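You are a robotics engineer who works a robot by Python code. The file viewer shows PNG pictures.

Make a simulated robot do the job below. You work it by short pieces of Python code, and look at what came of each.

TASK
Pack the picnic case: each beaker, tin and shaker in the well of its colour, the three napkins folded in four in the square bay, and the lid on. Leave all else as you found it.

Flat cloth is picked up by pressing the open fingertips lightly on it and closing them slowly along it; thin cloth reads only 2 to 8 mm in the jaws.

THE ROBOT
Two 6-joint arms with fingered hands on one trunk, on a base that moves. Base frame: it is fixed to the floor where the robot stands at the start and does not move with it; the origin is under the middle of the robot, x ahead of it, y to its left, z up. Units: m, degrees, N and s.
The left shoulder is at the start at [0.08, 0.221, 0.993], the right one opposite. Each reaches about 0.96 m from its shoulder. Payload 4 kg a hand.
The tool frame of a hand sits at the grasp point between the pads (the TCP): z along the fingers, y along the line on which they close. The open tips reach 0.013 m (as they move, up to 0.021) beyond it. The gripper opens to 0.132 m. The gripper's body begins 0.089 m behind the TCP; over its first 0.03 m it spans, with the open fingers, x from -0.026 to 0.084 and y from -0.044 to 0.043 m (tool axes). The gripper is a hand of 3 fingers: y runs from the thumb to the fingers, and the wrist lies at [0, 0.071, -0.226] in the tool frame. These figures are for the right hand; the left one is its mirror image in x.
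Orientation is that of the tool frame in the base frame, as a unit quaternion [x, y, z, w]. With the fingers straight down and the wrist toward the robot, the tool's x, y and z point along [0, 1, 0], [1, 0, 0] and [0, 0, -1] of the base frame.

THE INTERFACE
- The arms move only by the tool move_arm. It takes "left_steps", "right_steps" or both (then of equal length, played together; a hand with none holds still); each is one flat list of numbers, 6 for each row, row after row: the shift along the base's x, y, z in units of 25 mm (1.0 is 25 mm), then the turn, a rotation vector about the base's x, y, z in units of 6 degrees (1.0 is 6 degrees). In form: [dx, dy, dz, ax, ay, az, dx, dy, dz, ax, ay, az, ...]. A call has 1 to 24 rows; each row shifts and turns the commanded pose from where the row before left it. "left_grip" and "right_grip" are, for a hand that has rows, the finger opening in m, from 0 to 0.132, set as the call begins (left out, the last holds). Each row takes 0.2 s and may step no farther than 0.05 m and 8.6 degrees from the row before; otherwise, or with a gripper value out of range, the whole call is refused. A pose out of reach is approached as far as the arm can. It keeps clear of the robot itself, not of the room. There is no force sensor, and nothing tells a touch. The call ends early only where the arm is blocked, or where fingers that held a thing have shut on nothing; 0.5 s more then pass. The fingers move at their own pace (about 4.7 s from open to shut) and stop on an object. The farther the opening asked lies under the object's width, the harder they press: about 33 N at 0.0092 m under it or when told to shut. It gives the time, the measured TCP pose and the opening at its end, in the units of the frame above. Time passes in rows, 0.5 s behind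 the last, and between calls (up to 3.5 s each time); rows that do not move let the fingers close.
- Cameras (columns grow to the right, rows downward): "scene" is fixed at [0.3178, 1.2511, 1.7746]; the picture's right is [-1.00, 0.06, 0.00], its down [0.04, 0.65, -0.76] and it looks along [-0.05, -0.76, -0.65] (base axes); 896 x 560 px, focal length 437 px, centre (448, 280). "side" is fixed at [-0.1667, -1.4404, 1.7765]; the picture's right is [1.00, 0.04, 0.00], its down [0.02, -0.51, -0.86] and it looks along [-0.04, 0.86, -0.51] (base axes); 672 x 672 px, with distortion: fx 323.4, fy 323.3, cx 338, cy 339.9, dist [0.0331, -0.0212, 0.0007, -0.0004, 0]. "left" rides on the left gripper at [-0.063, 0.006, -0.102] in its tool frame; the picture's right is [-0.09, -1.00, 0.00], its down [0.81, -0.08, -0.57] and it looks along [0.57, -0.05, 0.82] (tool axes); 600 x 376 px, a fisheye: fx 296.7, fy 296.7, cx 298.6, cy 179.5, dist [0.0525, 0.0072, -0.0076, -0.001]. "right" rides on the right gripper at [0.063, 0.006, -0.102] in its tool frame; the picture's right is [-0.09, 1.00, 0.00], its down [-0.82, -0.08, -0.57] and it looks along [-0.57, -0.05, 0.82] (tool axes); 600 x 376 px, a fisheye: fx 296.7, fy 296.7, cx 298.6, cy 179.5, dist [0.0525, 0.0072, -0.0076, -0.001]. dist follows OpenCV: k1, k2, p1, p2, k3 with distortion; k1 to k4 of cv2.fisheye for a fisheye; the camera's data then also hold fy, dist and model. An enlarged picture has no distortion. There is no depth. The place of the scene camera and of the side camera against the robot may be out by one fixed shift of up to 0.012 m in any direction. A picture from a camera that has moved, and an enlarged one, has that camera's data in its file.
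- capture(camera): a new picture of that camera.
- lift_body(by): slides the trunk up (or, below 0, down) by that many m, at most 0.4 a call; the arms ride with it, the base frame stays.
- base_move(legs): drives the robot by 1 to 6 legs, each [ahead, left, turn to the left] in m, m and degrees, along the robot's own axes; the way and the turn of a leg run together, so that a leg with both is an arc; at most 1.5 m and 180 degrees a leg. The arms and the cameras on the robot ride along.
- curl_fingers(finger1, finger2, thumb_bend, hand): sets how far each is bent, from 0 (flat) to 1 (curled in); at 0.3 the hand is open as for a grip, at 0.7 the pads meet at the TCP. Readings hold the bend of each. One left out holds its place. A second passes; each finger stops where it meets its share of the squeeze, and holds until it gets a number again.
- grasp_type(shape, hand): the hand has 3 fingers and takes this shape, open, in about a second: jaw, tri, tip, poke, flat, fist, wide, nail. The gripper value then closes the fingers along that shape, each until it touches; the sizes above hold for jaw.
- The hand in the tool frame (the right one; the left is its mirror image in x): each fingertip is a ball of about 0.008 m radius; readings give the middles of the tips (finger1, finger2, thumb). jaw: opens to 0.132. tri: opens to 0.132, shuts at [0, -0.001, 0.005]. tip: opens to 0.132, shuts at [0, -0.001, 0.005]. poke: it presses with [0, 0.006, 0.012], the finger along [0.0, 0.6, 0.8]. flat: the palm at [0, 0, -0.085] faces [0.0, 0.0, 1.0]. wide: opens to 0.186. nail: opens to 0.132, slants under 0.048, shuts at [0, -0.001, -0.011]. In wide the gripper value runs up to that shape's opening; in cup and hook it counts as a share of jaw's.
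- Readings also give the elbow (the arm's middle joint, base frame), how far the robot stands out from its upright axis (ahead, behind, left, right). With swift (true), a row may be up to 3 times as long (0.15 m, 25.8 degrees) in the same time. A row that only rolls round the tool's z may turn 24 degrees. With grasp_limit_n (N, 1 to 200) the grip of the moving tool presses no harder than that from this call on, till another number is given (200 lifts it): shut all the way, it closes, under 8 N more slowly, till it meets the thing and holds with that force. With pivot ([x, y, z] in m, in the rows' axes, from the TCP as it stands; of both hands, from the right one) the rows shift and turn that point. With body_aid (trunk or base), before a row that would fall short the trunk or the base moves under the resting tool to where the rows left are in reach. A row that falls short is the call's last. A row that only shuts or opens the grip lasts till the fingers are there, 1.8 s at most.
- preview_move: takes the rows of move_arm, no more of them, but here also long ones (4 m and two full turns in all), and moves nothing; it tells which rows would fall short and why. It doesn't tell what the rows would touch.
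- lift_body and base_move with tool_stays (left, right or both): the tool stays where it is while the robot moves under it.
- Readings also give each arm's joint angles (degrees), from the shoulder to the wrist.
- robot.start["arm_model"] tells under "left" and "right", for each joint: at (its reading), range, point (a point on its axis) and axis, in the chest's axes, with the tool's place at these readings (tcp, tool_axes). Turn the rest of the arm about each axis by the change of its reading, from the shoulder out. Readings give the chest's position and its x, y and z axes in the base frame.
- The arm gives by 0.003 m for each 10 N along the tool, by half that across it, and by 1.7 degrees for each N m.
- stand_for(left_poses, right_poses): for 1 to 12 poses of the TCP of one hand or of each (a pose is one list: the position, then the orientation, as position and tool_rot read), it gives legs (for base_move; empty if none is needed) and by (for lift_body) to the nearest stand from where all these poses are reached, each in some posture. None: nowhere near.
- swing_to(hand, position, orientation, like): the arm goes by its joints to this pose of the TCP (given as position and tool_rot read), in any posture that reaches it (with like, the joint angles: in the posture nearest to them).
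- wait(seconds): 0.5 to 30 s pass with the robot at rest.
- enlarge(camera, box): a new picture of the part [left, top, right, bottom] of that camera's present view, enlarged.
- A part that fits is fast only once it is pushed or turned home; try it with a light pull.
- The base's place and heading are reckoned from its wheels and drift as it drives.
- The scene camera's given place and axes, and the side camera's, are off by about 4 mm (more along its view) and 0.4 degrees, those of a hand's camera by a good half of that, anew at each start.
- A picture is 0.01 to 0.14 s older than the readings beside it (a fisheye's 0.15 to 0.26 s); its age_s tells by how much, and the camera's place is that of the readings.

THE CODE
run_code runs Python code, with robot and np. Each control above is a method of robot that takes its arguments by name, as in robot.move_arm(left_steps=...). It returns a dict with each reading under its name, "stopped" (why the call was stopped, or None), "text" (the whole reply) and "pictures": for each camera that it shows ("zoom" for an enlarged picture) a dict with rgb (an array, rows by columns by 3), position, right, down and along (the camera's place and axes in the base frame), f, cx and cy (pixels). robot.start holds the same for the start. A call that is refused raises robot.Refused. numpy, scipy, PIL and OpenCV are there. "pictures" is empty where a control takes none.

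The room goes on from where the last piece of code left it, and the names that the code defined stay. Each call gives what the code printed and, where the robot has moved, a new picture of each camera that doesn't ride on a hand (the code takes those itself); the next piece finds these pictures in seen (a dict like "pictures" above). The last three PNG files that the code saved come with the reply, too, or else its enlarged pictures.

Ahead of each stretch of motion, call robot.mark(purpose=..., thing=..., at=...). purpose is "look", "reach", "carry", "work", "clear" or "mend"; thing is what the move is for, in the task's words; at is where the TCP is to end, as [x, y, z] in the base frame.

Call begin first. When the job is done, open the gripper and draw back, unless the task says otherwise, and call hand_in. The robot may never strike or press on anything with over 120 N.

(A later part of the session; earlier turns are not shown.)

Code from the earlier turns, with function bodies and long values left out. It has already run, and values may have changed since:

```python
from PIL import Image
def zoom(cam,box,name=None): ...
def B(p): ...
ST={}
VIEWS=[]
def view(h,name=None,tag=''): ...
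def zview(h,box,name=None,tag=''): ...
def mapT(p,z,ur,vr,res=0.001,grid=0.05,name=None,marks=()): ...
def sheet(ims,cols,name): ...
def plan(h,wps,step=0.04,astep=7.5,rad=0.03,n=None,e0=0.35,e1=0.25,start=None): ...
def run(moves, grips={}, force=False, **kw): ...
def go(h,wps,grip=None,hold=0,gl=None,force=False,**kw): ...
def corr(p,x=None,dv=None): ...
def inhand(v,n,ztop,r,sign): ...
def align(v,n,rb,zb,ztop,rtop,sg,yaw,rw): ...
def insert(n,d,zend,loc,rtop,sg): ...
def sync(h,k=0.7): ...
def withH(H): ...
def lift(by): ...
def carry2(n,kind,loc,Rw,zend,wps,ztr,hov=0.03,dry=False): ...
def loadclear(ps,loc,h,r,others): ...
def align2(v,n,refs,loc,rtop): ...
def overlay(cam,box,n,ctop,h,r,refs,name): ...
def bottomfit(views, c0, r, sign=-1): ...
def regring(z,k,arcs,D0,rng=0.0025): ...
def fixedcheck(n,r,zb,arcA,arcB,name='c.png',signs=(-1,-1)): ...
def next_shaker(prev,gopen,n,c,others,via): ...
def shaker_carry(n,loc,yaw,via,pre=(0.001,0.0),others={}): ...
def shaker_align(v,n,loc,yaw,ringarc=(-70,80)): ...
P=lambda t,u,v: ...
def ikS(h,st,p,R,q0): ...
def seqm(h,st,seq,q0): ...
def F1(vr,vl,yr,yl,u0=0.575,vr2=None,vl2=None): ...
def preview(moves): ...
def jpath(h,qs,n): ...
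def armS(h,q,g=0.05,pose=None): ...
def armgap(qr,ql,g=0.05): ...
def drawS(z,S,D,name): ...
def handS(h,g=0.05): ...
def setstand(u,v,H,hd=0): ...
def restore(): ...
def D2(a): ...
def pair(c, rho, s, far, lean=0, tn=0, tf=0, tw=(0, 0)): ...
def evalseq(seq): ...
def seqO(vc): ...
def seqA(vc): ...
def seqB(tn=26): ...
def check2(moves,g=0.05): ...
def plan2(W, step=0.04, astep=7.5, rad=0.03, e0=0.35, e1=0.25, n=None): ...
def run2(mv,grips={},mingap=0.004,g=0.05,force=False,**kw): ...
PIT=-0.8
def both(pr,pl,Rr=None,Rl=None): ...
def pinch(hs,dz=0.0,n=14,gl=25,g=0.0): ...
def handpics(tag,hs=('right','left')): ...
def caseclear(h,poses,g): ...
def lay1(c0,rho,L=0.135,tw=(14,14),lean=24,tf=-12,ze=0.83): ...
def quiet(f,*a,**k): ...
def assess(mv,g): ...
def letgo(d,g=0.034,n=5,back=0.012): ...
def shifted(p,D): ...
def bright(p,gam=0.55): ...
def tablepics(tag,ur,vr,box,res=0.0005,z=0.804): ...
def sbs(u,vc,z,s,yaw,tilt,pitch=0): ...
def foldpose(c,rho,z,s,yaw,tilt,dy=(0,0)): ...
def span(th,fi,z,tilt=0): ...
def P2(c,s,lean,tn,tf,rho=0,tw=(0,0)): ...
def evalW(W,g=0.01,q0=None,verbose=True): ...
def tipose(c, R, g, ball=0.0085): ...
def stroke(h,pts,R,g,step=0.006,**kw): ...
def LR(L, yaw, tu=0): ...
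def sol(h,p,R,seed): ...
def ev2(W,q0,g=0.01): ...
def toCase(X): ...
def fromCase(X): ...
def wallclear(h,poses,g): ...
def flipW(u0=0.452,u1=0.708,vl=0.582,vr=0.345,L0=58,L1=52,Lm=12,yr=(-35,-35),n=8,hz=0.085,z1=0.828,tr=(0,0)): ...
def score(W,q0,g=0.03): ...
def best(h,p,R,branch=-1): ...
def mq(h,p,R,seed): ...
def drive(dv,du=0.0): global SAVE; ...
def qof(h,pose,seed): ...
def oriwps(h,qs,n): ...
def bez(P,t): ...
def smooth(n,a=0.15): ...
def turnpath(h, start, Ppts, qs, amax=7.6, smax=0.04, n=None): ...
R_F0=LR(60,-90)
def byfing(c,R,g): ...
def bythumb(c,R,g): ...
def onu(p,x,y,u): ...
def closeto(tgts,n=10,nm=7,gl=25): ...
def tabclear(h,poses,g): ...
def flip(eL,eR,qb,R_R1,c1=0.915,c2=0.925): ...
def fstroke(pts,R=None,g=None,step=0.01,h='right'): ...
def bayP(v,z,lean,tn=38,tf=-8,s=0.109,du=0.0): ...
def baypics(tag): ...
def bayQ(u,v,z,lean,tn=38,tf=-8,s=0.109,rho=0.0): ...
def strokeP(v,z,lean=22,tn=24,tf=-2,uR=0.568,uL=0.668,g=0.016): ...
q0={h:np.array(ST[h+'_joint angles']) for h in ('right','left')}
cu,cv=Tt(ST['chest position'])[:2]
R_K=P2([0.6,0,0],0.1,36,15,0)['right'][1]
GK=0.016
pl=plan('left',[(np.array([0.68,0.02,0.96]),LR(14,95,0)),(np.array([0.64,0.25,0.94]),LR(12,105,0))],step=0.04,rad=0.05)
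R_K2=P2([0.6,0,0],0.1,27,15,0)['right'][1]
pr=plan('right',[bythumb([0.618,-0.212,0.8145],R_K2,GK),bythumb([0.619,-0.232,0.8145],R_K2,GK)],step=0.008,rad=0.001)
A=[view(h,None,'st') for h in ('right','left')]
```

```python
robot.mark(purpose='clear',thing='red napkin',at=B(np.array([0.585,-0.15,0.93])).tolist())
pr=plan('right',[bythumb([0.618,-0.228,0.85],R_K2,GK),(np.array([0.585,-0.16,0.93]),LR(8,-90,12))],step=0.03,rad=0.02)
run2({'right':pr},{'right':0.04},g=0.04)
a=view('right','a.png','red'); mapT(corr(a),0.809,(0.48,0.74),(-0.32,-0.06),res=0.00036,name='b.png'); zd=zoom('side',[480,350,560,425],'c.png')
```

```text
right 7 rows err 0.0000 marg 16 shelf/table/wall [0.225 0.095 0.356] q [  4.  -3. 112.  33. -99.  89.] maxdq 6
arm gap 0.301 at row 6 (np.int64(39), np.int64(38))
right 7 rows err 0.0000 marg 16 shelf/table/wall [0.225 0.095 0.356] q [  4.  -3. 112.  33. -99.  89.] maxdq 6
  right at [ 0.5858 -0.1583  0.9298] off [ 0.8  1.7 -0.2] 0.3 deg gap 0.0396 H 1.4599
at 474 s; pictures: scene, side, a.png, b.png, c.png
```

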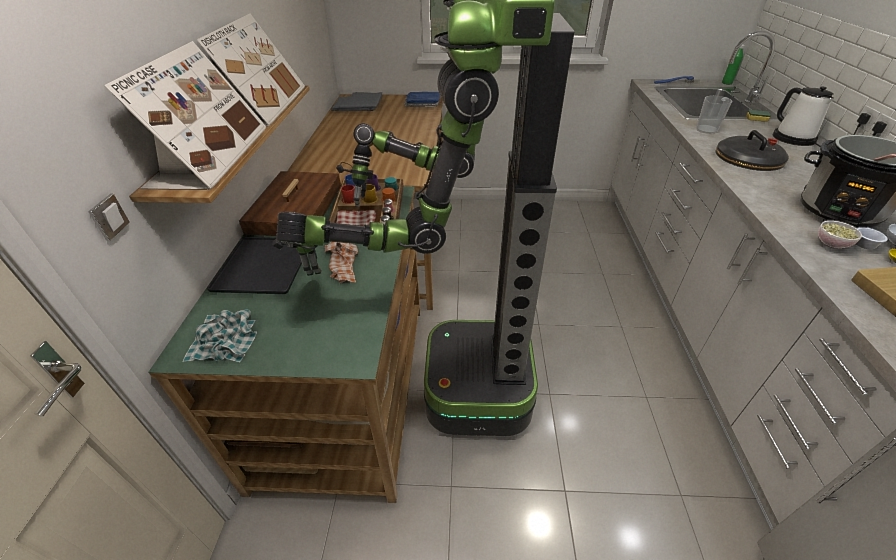

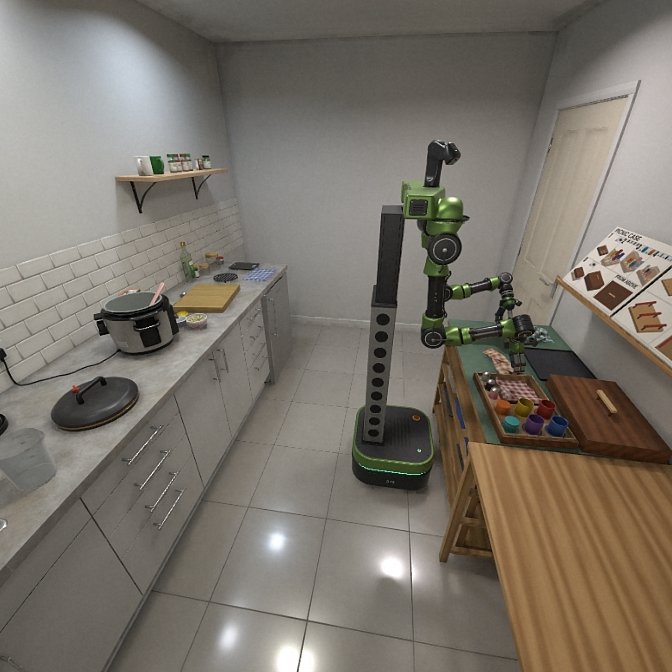

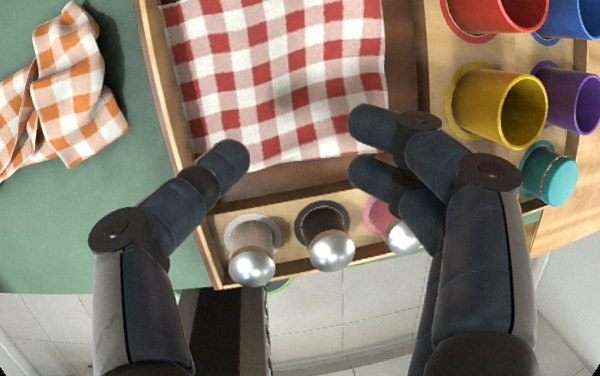

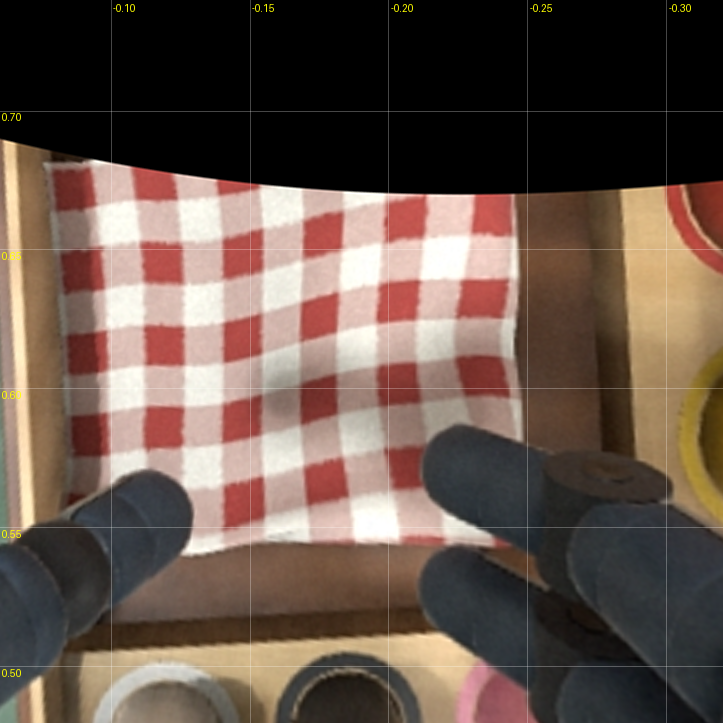

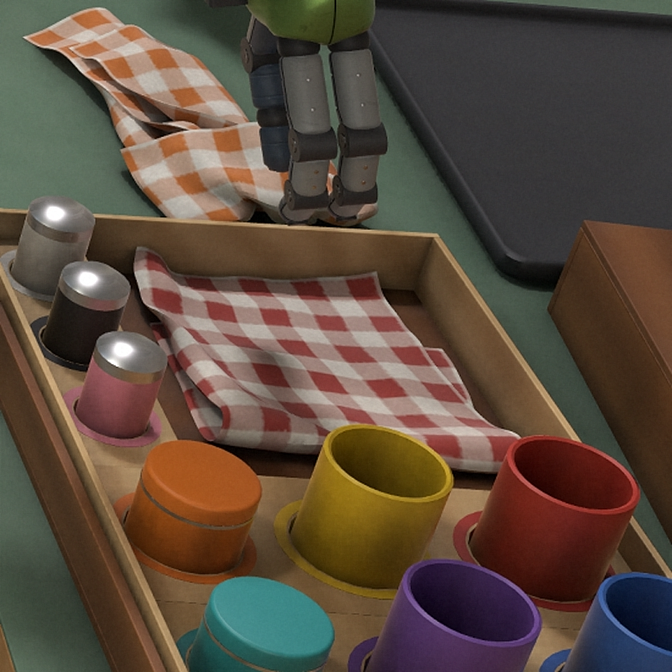

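```python
robot.mark(purpose='mend',thing='red napkin',at=B(bythumb([0.612,-0.226,0.8167],R_K2,GK)[0]).tolist())
zd0=zd
pr=plan('right',[bythumb([0.608,-0.205,0.85],R_K2,GK),bythumb([0.610,-0.209,0.8167],R_K2,GK)],step=0.028,rad=0.015)
pr+=[pr[-1]]+plan('right',[bythumb([0.611,-0.226,0.8167],R_K2,GK)],step=0.008,start=pr[-1])
run2({'right':pr},{'right':GK},g=0.03); print(ST['right_fingertips'])
a=view('right','a.png','red'); zd=zoom('side',[480,350,560,425],'c.png'); sheet([Image.fromarray(zd0['rgb']),Image.fromarray(zd['rgb'])],2,'c.png')
```

```text
right 13 rows err 0.0000 marg 18 shelf/table/wall [0.228 0.084 0.363] q [  5.  -2.  93.  15. -81.  76.] maxdq 6
arm gap 0.311 at row 0 (np.int64(39), np.int64(39))
right 13 rows err 0.0000 marg 18 shelf/table/wall [0.228 0.084 0.363] q [  5.  -2.  93.  15. -81.  76.] maxdq 6
  right at [ 0.6111 -0.2366  0.8289] off [1.1 2.3 1.3] 0.2 deg gap 0.0161 H 1.46
[[0.0116, 0.016, 0.005], [-0.0124, 0.0158, 0.0056], [0.0008, -0.0169, 0.0031]]
at 477 s; pictures: scene, side, a.png, c.png
```

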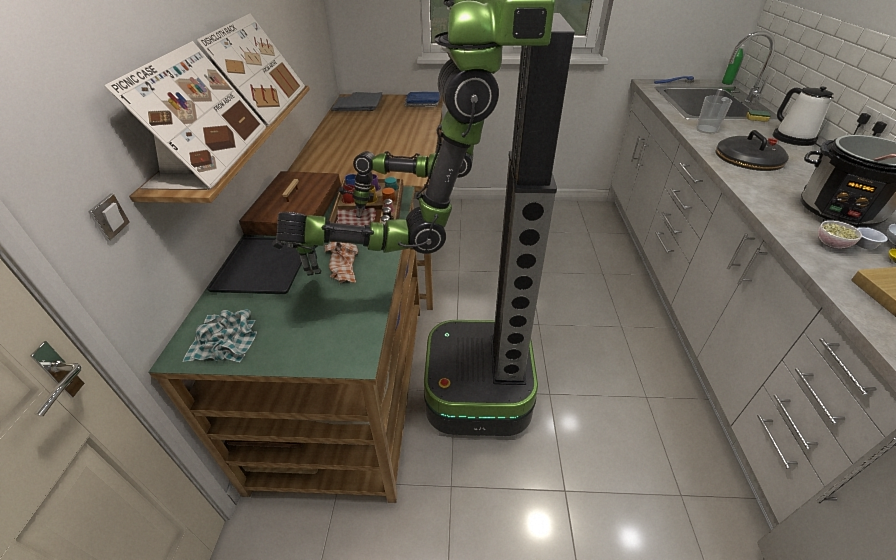

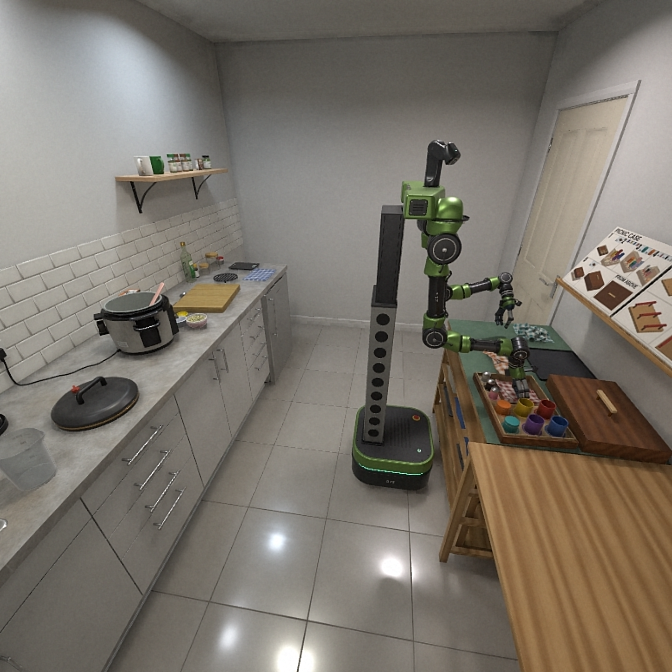

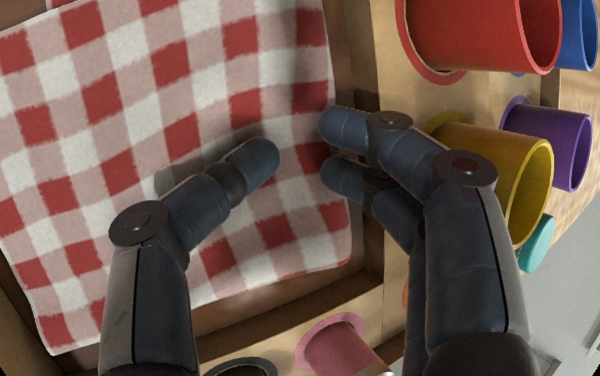

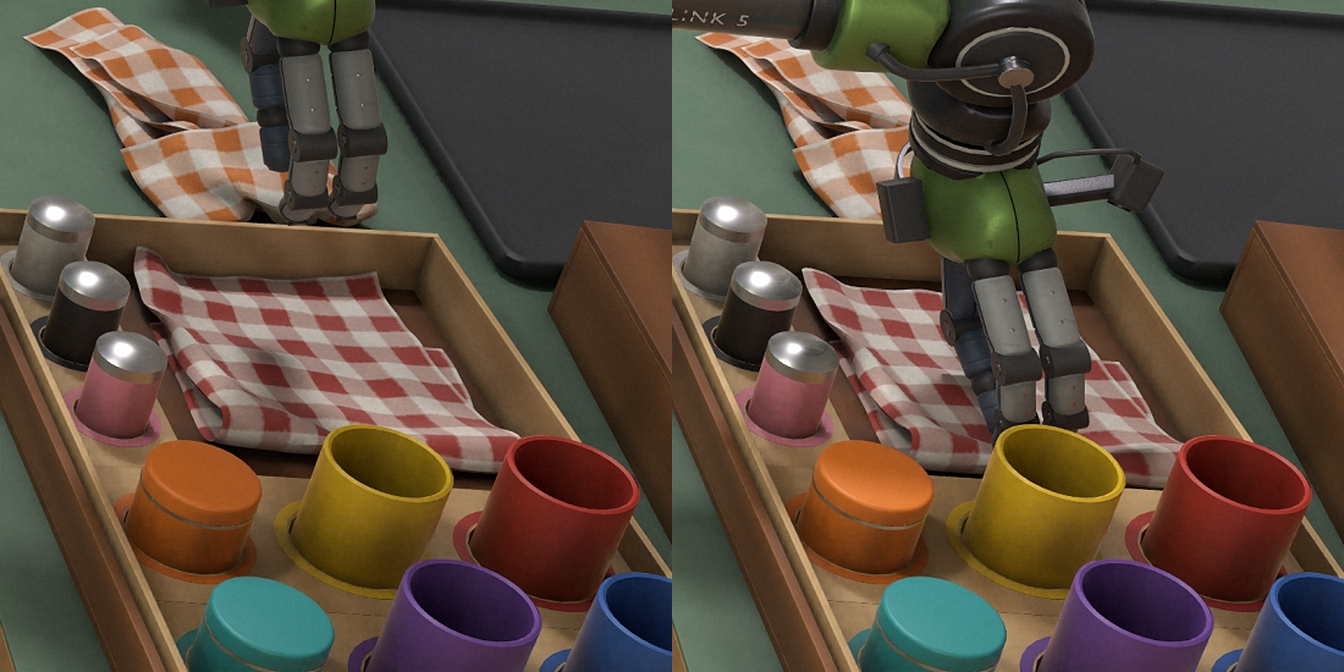

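```python
pr=plan('right',[bythumb([0.613,-0.237,0.8167],R_K2,GK)],step=0.008)
pr+=plan('right',[bythumb([0.613,-0.235,0.845],R_K2,GK),(np.array([0.57,-0.15,0.925]),LR(8,-90,26))],step=0.03,rad=0.02,start=pr[-1])
run2({'right':pr},{},g=0.03)
a=view('right','a.png','red'); mapT(corr(a),0.809,(0.48,0.74),(-0.32,-0.06),res=0.00036,name='b.png'); zd=zoom('side',[485,362,545,410],'c.png')
```

```text
right 12 rows err 0.0000 marg 29 shelf/table/wall [0.249 0.084 0.361] q [  4. -14. 118.  34. -84.  78.] maxdq 5
arm gap 0.304 at row 11 (np.int64(39), np.int64(39))
right 12 rows err 0.0000 marg 29 shelf/table/wall [0.249 0.084 0.361] q [  4. -14. 118.  34. -84.  78.] maxdq 5
  right at [ 0.571  -0.1488  0.9255] off [1.  1.2 0.5] 0.1 deg gap 0.0165 H 1.4599
at 480 s; pictures: scene, side, a.png, b.png, c.png
```

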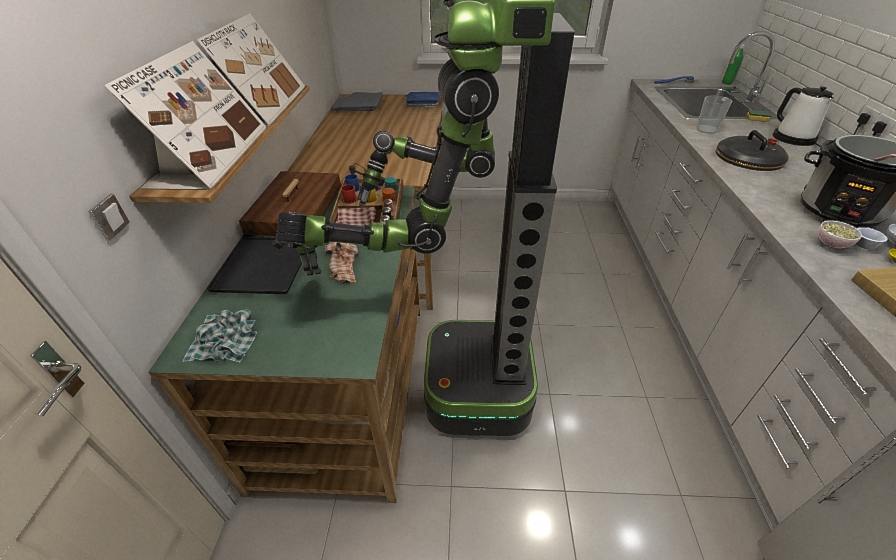

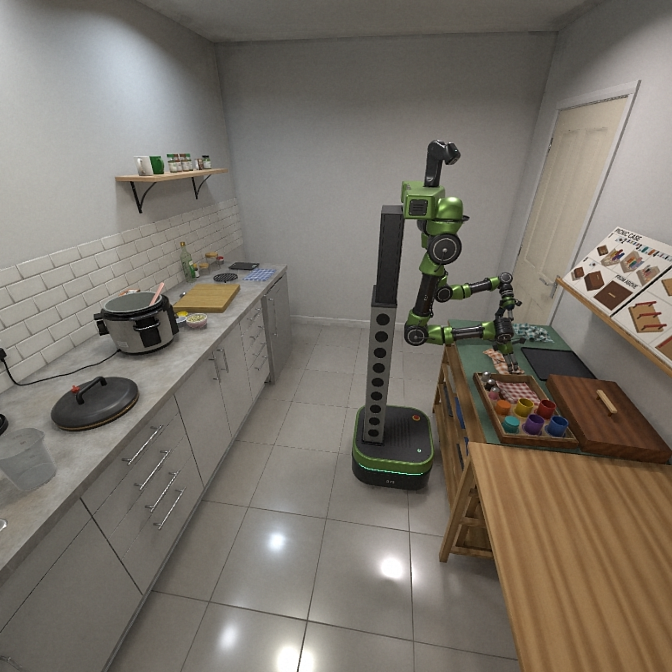

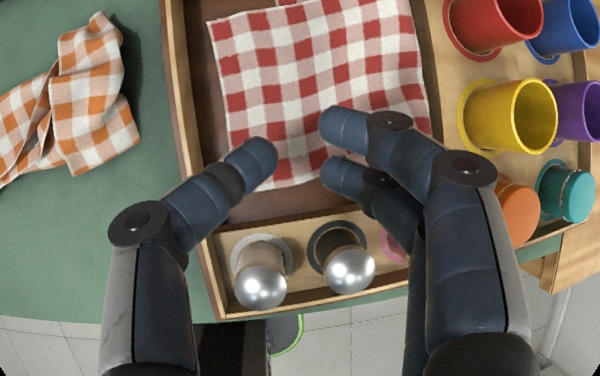

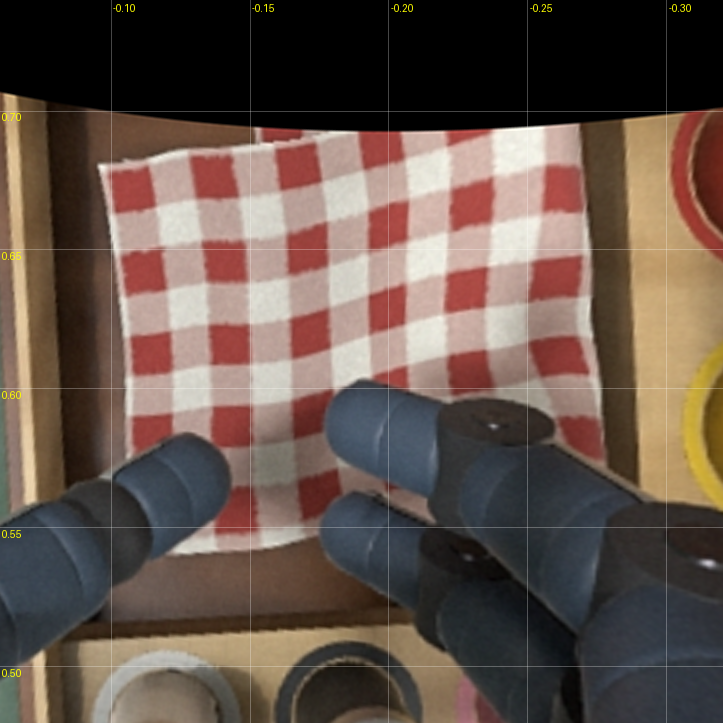

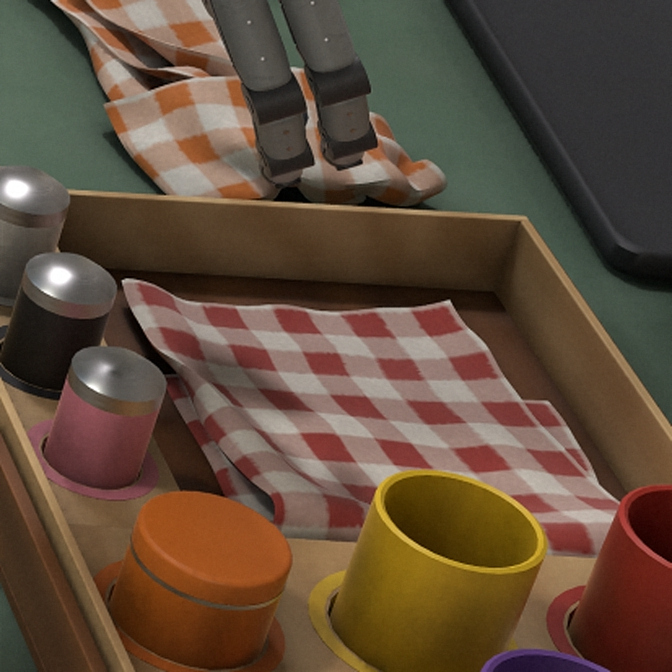

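```python
GP=0.03
PR=(np.array([0.566,-0.1475,0.8205]),LR(3.0,-86,2))
PL=(np.array([0.661,-0.139,0.8205]),LR(3.0,94,0))
for dv in (0,-0.003): print(wallclear('right',[(PR[0]+[0,dv,0],PR[1])],GP),wallclear('left',[(PL[0]+[0,dv,0],PL[1])],GP))
q0={h:np.array(ST[h+'_joint angles']) for h in ('right','left')}
for H in (1.46,1.43):
    setstand(cu,cv,H,0.6)
    ev2([{'right':PR,'left':(np.array([0.66,0.1,0.92]),LR(10,95,0))},{'right':(PR[0]+[0,0,0.006],LR(3,-86,33)),'left':PL}],q0,0.03)
restore()
print(wallclear('right',[(PR[0]+[0,0,0.006],LR(3,-86,33))],0.004))
print(PIT, R_F0.round(3))
```

```text
(-0.001, 'box3') (-0.0052, 'box3')
(0.0015, 'box3') (-0.0022, 'box3')
r e0.000 m21 [5, 0, 91, 37, -94, 82] c[0.24, 0.09, 0.38] l e0.000 m26 [-7, 15, 85, 49, -88, 106] c[0.14, 0.19, 0.28] gap 0.172 46 39
r e0.000 m45 [7, -17, 102, 44, -68, 56] c[0.33, 0.08, 0.45] l e0.000 m30 [-35, 38, 32, 44, -50, 105] c[0.17, 0.09, 0.28] gap 0.024 55 63
r e0.000 m16 [5, -1, 96, 37, -98, 85] c[0.24, 0.09, 0.38] l e0.000 m23 [-7, 15, 89, 49, -91, 109] c[0.14, 0.19, 0.28] gap 0.172 46 39
r e0.000 m39 [7, -18, 107, 43, -72, 59] c[0.33, 0.08, 0.45] l e0.000 m42 [-35, 35, 44, 40, -57, 112] c[0.17, 0.09, 0.28] gap 0.024 55 63
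(0.0063, 'box3')
-0.8 [[ 1.     0.     0.   ]
 [ 0.    -0.5   -0.866]
 [-0.     0.866 -0.5  ]]
at 480 s; pictures: none, as the robot has not moved
```

```python
GP=0.028
PR=(np.array([0.567,-0.1515,0.8205]),LR(2.5,-86,2))
robot.mark(purpose='mend',thing='red napkin',at=B(PR[0]).tolist())
pr=plan('right',[(PR[0]+[0,-0.003,0.04],PR[1]),PR],step=0.025,rad=0.02)
pl=plan('left',[(np.array([0.67,0.03,0.95]),LR(10,95,0))],step=0.04,n=len(pr))
print(wallclear('right',pr,GP))
run2({'right':pr,'left':pl},{'right':GP,'left':0.027},g=0.03); print(ST['right_fingertips'])
handpics('rp'); zd=zoom('side',[485,362,545,410],'c.png')
```

```text
(0.0034, 'box3')
right 8 rows err 0.0001 marg 16 shelf/table/wall [0.236 0.092 0.379] q [  6.   0.  90.  37. -94.  82.] maxdq 6
left 8 rows err 0.0000 marg 17 shelf/table/wall [0.12  0.21  0.274] q [-15.  19.  84.  47. -85. 113.] maxdq 5
arm gap 0.122 at row 7 (np.int64(56), np.int64(34))
right 8 rows err 0.0001 marg 16 shelf/table/wall [0.236 0.092 0.379] q [  6.   0.  90.  37. -94.  82.] maxdq 6
left 8 rows err 0.0000 marg 17 shelf/table/wall [0.12  0.21  0.274] q [-15.  19.  84.  47. -85. 113.] maxdq 5
  right at [ 0.5679 -0.15    0.8223] off [0.9 1.5 1.8] 0.1 deg gap 0.0286 H 1.46
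  left at [0.6688 0.0312 0.9505] off [-1.2  1.2  0.5] 0.3 deg gap 0.0275 H 1.46
[[0.0117, 0.0219, 0.0045], [-0.0118, 0.0209, 0.0046], [-0.0004, -0.0233, 0.004]]
at 482 s; pictures: scene, side, a.png, b.png, c.png
```

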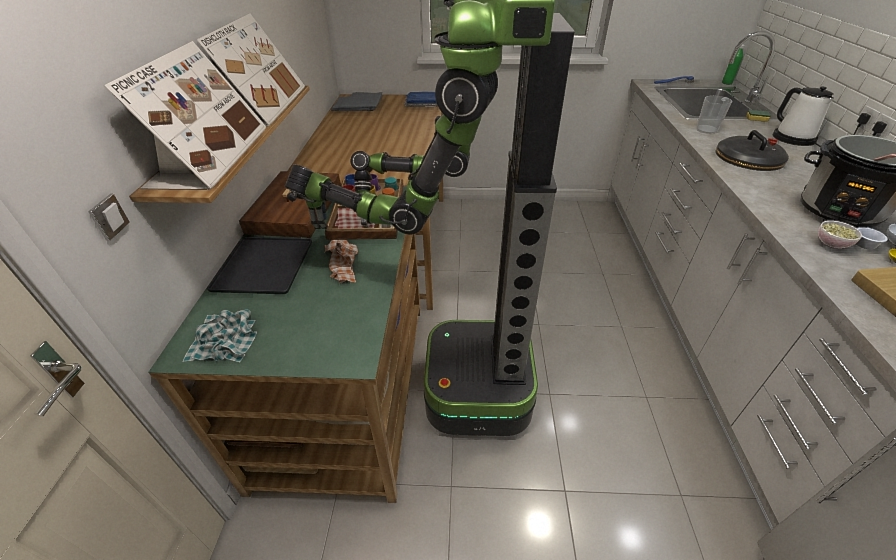

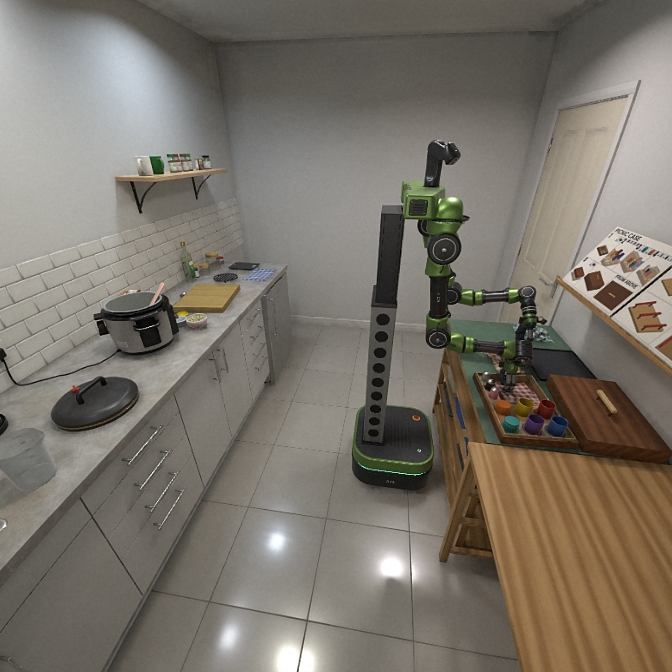

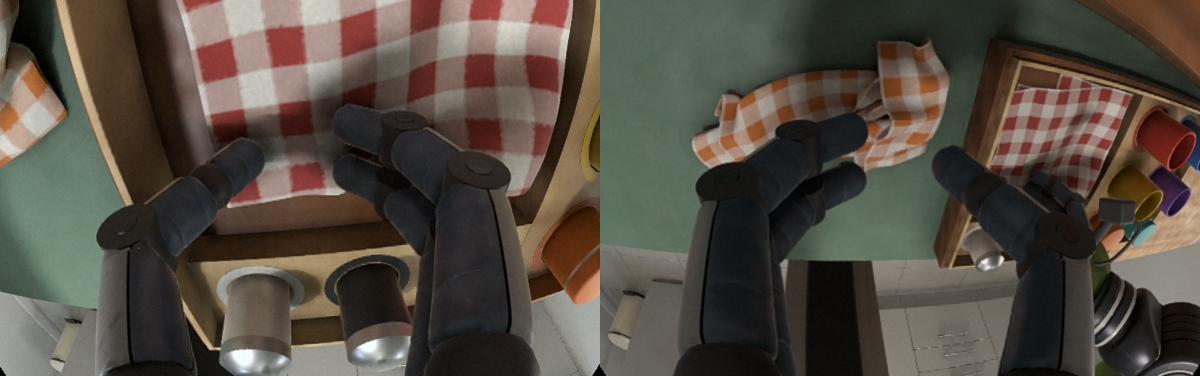

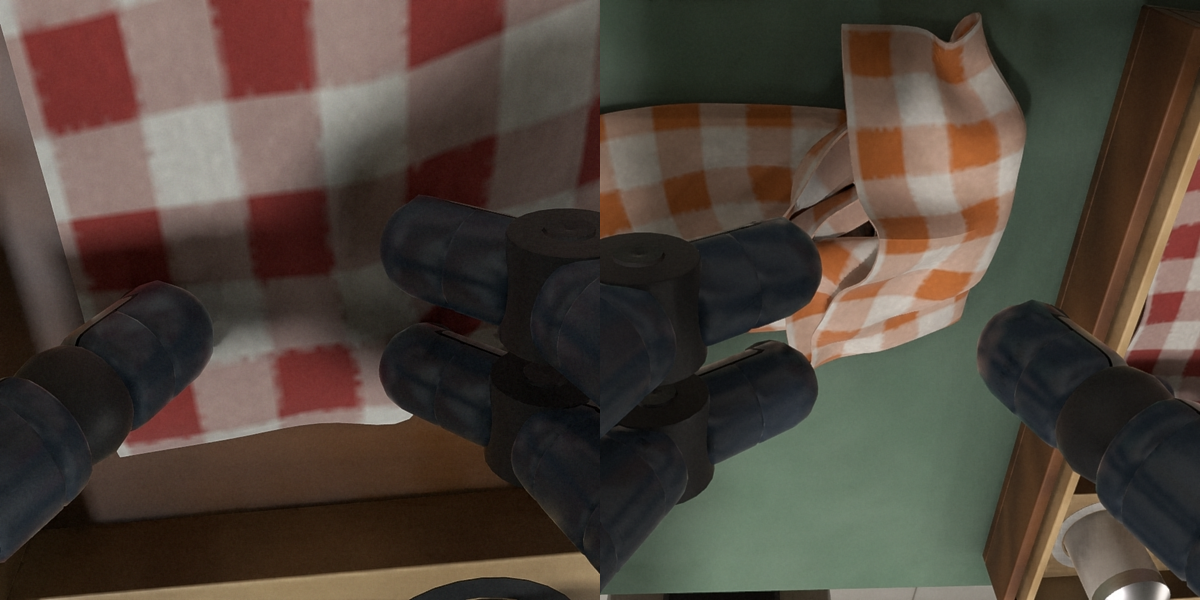

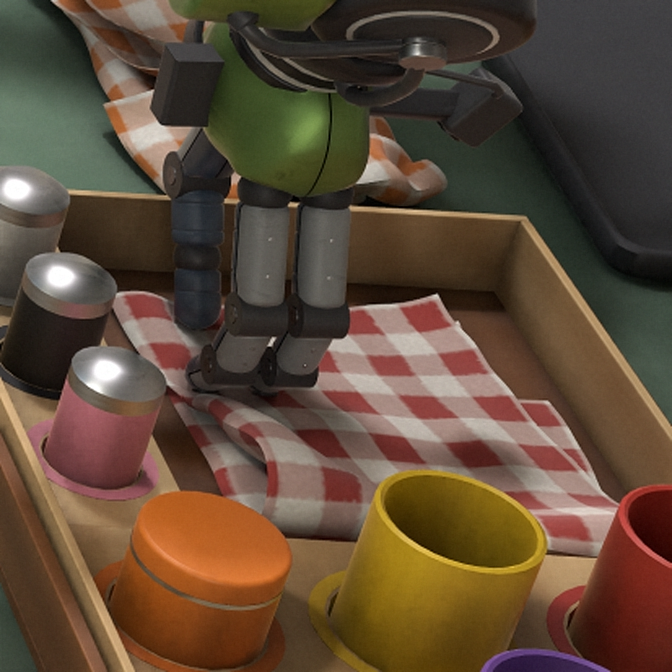

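```python
PR2=(PR[0]+[0,-0.0005,-0.0009],LR(4.3,-86,1))
run({'right':[PR2,PR2]},{},force=True); print(ST['right_fingertips'])
pinch(['right'],n=9)
go('right',[(PR2[0]+[0,0,0.012],LR(4,-86,8))],step=0.006,force=True)
handpics('rp2'); zd=zoom('side',[485,362,545,410],'c.png')
```

```text
right 2 rows err 0.0000 marg 20 shelf/table/wall [0.233 0.091 0.378] q [  5.   1.  90.  35. -95.  83.] maxdq 0
  right at [ 0.5682 -0.1494  0.8228] off [1.2 2.6 3.2] 0.7 deg gap 0.0279 H 1.46
[[0.0117, 0.0219, 0.0045], [-0.0127, 0.0218, 0.005], [-0.0004, -0.0233, 0.004]]
right gap 0.0 [[0.0111, 0.0026, 0.005], [-0.0124, 0.0027, 0.0034], [-0.0002, -0.004, 0.0016]] [ 0.5688 -0.1509  0.8219] off [1.8 1.1 2.3]
right 5 rows err 0.0001 marg 21 shelf/table/wall [0.239 0.093 0.38 ] q [  5.  -4.  96.  36. -91.  79.] maxdq 2
  right at [ 0.5676 -0.1511  0.8316] off [0.6 0.9 0. ] 0.2 deg gap 0.0 H 1.4599
at 488 s; pictures: scene, side, a.png, b.png, c.png
```

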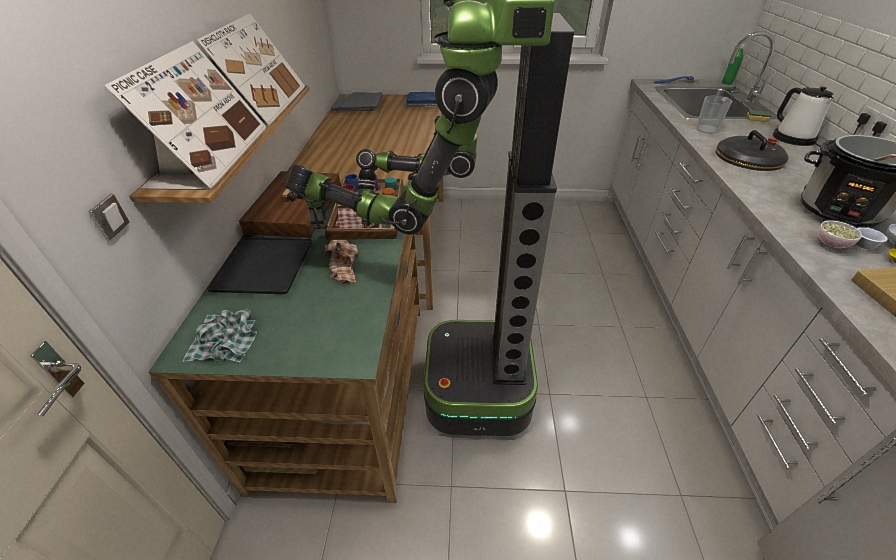

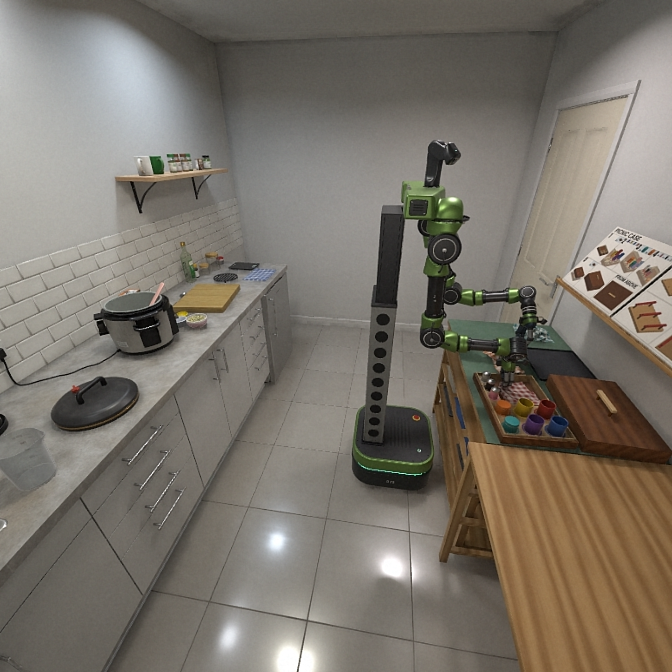

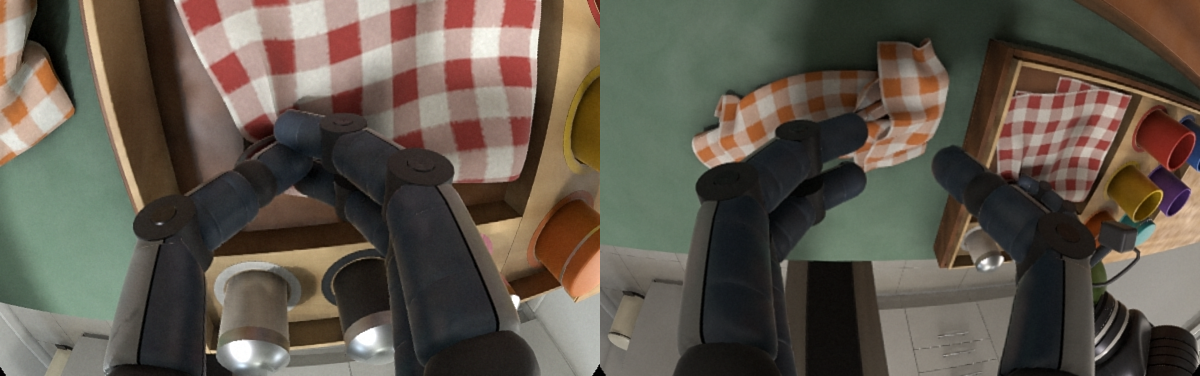

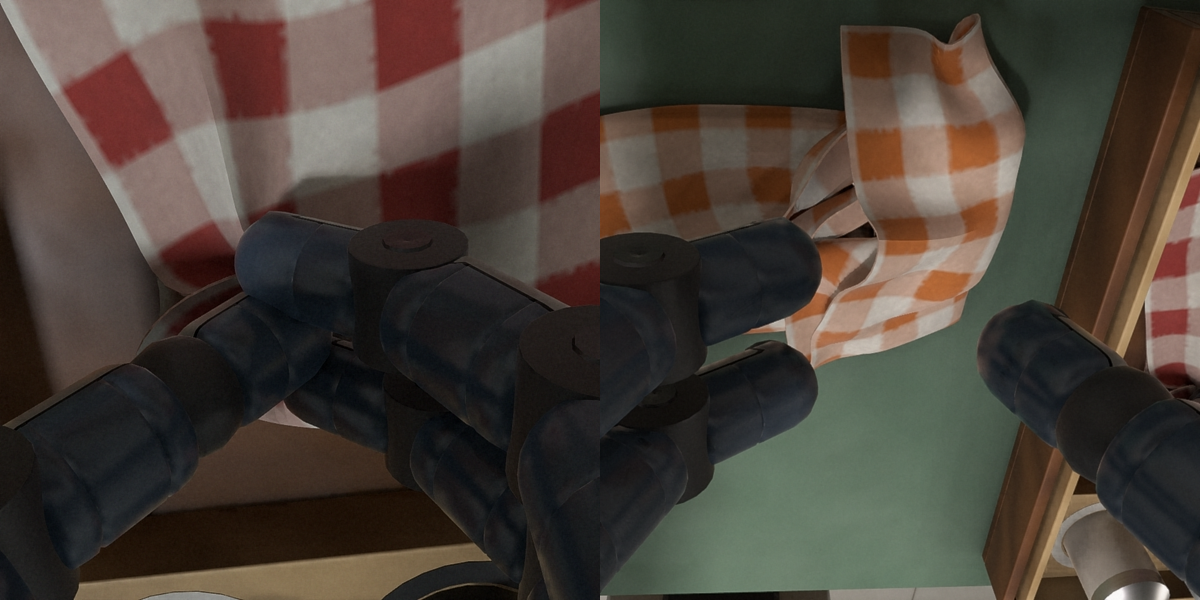

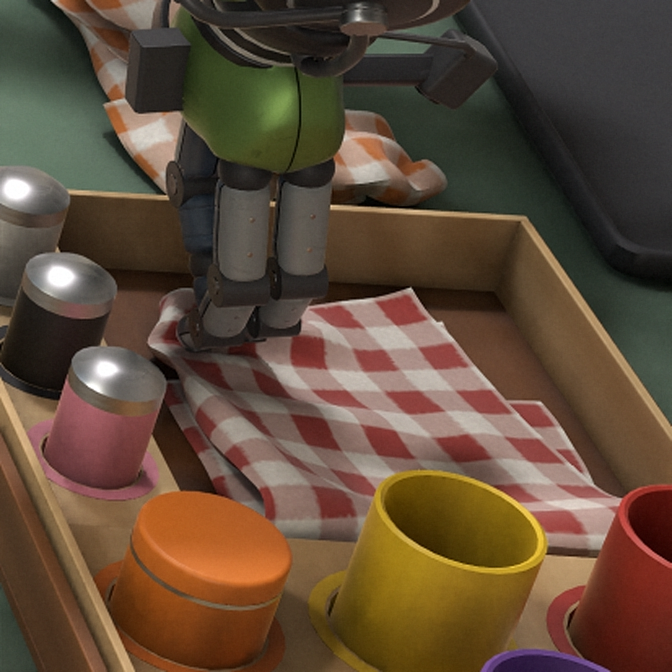

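```python
q0={h:np.array(ST[h+'_joint angles']) for h in ('right','left')}
a=VIEWS[-3]; print(a['h']); mapT(corr(VIEWS[-4]),0.809,(0.50,0.72),(-0.30,-0.06),res=0.0004,name='a.png'); zl=zview('left',[390,60,550,220]); mapT(corr(zl),0.808,(0.50,0.72),(-0.30,-0.06),res=0.0004,name='b.png')
for uL in (0.65,):
  for tn,z in ((36,0.835),(44,0.845)):
    for tf in (0,4):
        w={'right':(np.array([0.567,-0.152,z]),LR(4,-88,tn)),'left':(np.array([uL,-0.146,0.8205]),LR(3,92,-tf))}
        ev2([w],q0,0.027); print(tn,z,tf,wallclear('right',[w['right']],0.004),wallclear('left',[w['left']],0.027))
```

```text
left
r e0.000 m43 [8, -19, 103, 45, -66, 54] c[0.33, 0.08, 0.45] l e0.000 m32 [-36, 37, 35, 44, -52, 106] c[0.18, 0.09, 0.29] gap 0.020 55 63
36 0.835 0 (0.0078, 'black') (0.002, 'box3')
r e0.000 m43 [8, -19, 103, 45, -66, 54] c[0.33, 0.08, 0.45] l e0.000 m21 [-35, 43, 24, 48, -52, 102] c[0.16, 0.09, 0.29] gap 0.029 55 63
36 0.835 4 (0.0078, 'black') (0.0018, 'box3')
r e0.000 m42 [9, -22, 104, 51, -60, 44] c[0.34, 0.08, 0.47] l e0.000 m32 [-36, 37, 35, 44, -52, 106] c[0.18, 0.09, 0.29] gap 0.040 55 63
44 0.845 0 (0.0053, 'black') (0.002, 'box3')
r e0.000 m42 [9, -22, 104, 51, -60, 44] c[0.34, 0.08, 0.47] l e0.000 m21 [-35, 43, 24, 48, -52, 102] c[0.16, 0.09, 0.29] gap 0.048 55 63
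44 0.845 4 (0.0053, 'black') (0.0018, 'box3')
at 488 s; pictures: a.png, b.png
```

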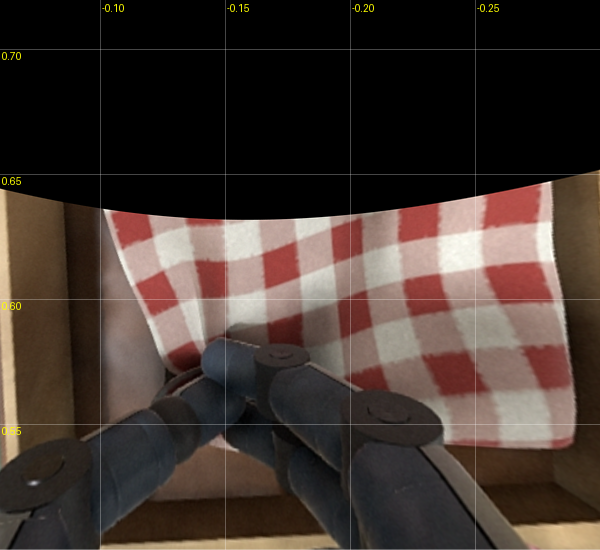

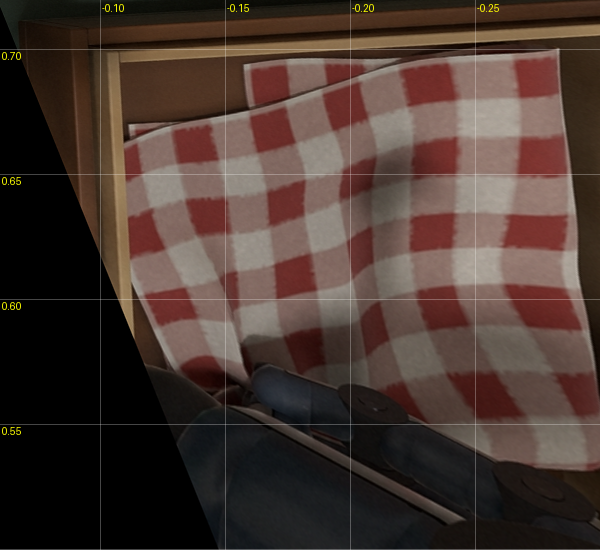

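```python
PL=(np.array([0.649,-0.1475,0.8207]),LR(1.8,93,0))
pr=plan('right',[(np.array([0.567,-0.150,0.836]),LR(4,-88,37))],astep=6)
pl=plan('left',[(PL[0]+[0.012,0.03,0.095],LR(5,93,0)),(PL[0]+[0,-0.003,0.04],PL[1]),PL],step=0.03,rad=0.025)
print(len(pr),len(pl),wallclear('left',pl,0.027),wallclear('right',pr,0.004))
run2({'right':pr,'left':pl},{},g=0.027); print(ST['left_fingertips'])
handpics('rp3'); zd=zoom('side',[485,362,545,410],'c.png')
```

```text
7 11 (0.0044, 'box3') (0.0075, 'black')
right 11 rows err 0.0000 marg 26 shelf/table/wall [0.275 0.085 0.397] q [  8. -19. 104.  46. -65.  53.] maxdq 6
left 11 rows err 0.0000 marg 32 shelf/table/wall [0.121 0.093 0.275] q [-36.  37.  35.  42. -51. 108.] maxdq 8
arm gap 0.020 at row 8 (np.int64(55), np.int64(62))
right 11 rows err 0.0000 marg 26 shelf/table/wall [0.275 0.085 0.397] q [  8. -19. 104.  46. -65.  53.] maxdq 6
left 11 rows err 0.0000 marg 32 shelf/table/wall [0.121 0.093 0.275] q [-36.  37.  35.  42. -51. 108.] maxdq 8
  right at [ 0.5676 -0.1481  0.8363] off [0.6 1.9 0.3] 0.2 deg gap 0.0 H 1.46
  left at [ 0.6488 -0.1466  0.8219] off [-0.2  0.9  1.2] 0.1 deg gap 0.0266 H 1.46
[[-0.0118, 0.0205, 0.0054], [0.0123, 0.0203, 0.0044], [0.0006, -0.0226, 0.0043]]
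at 492 s; pictures: scene, side, a.png, b.png, c.png
```

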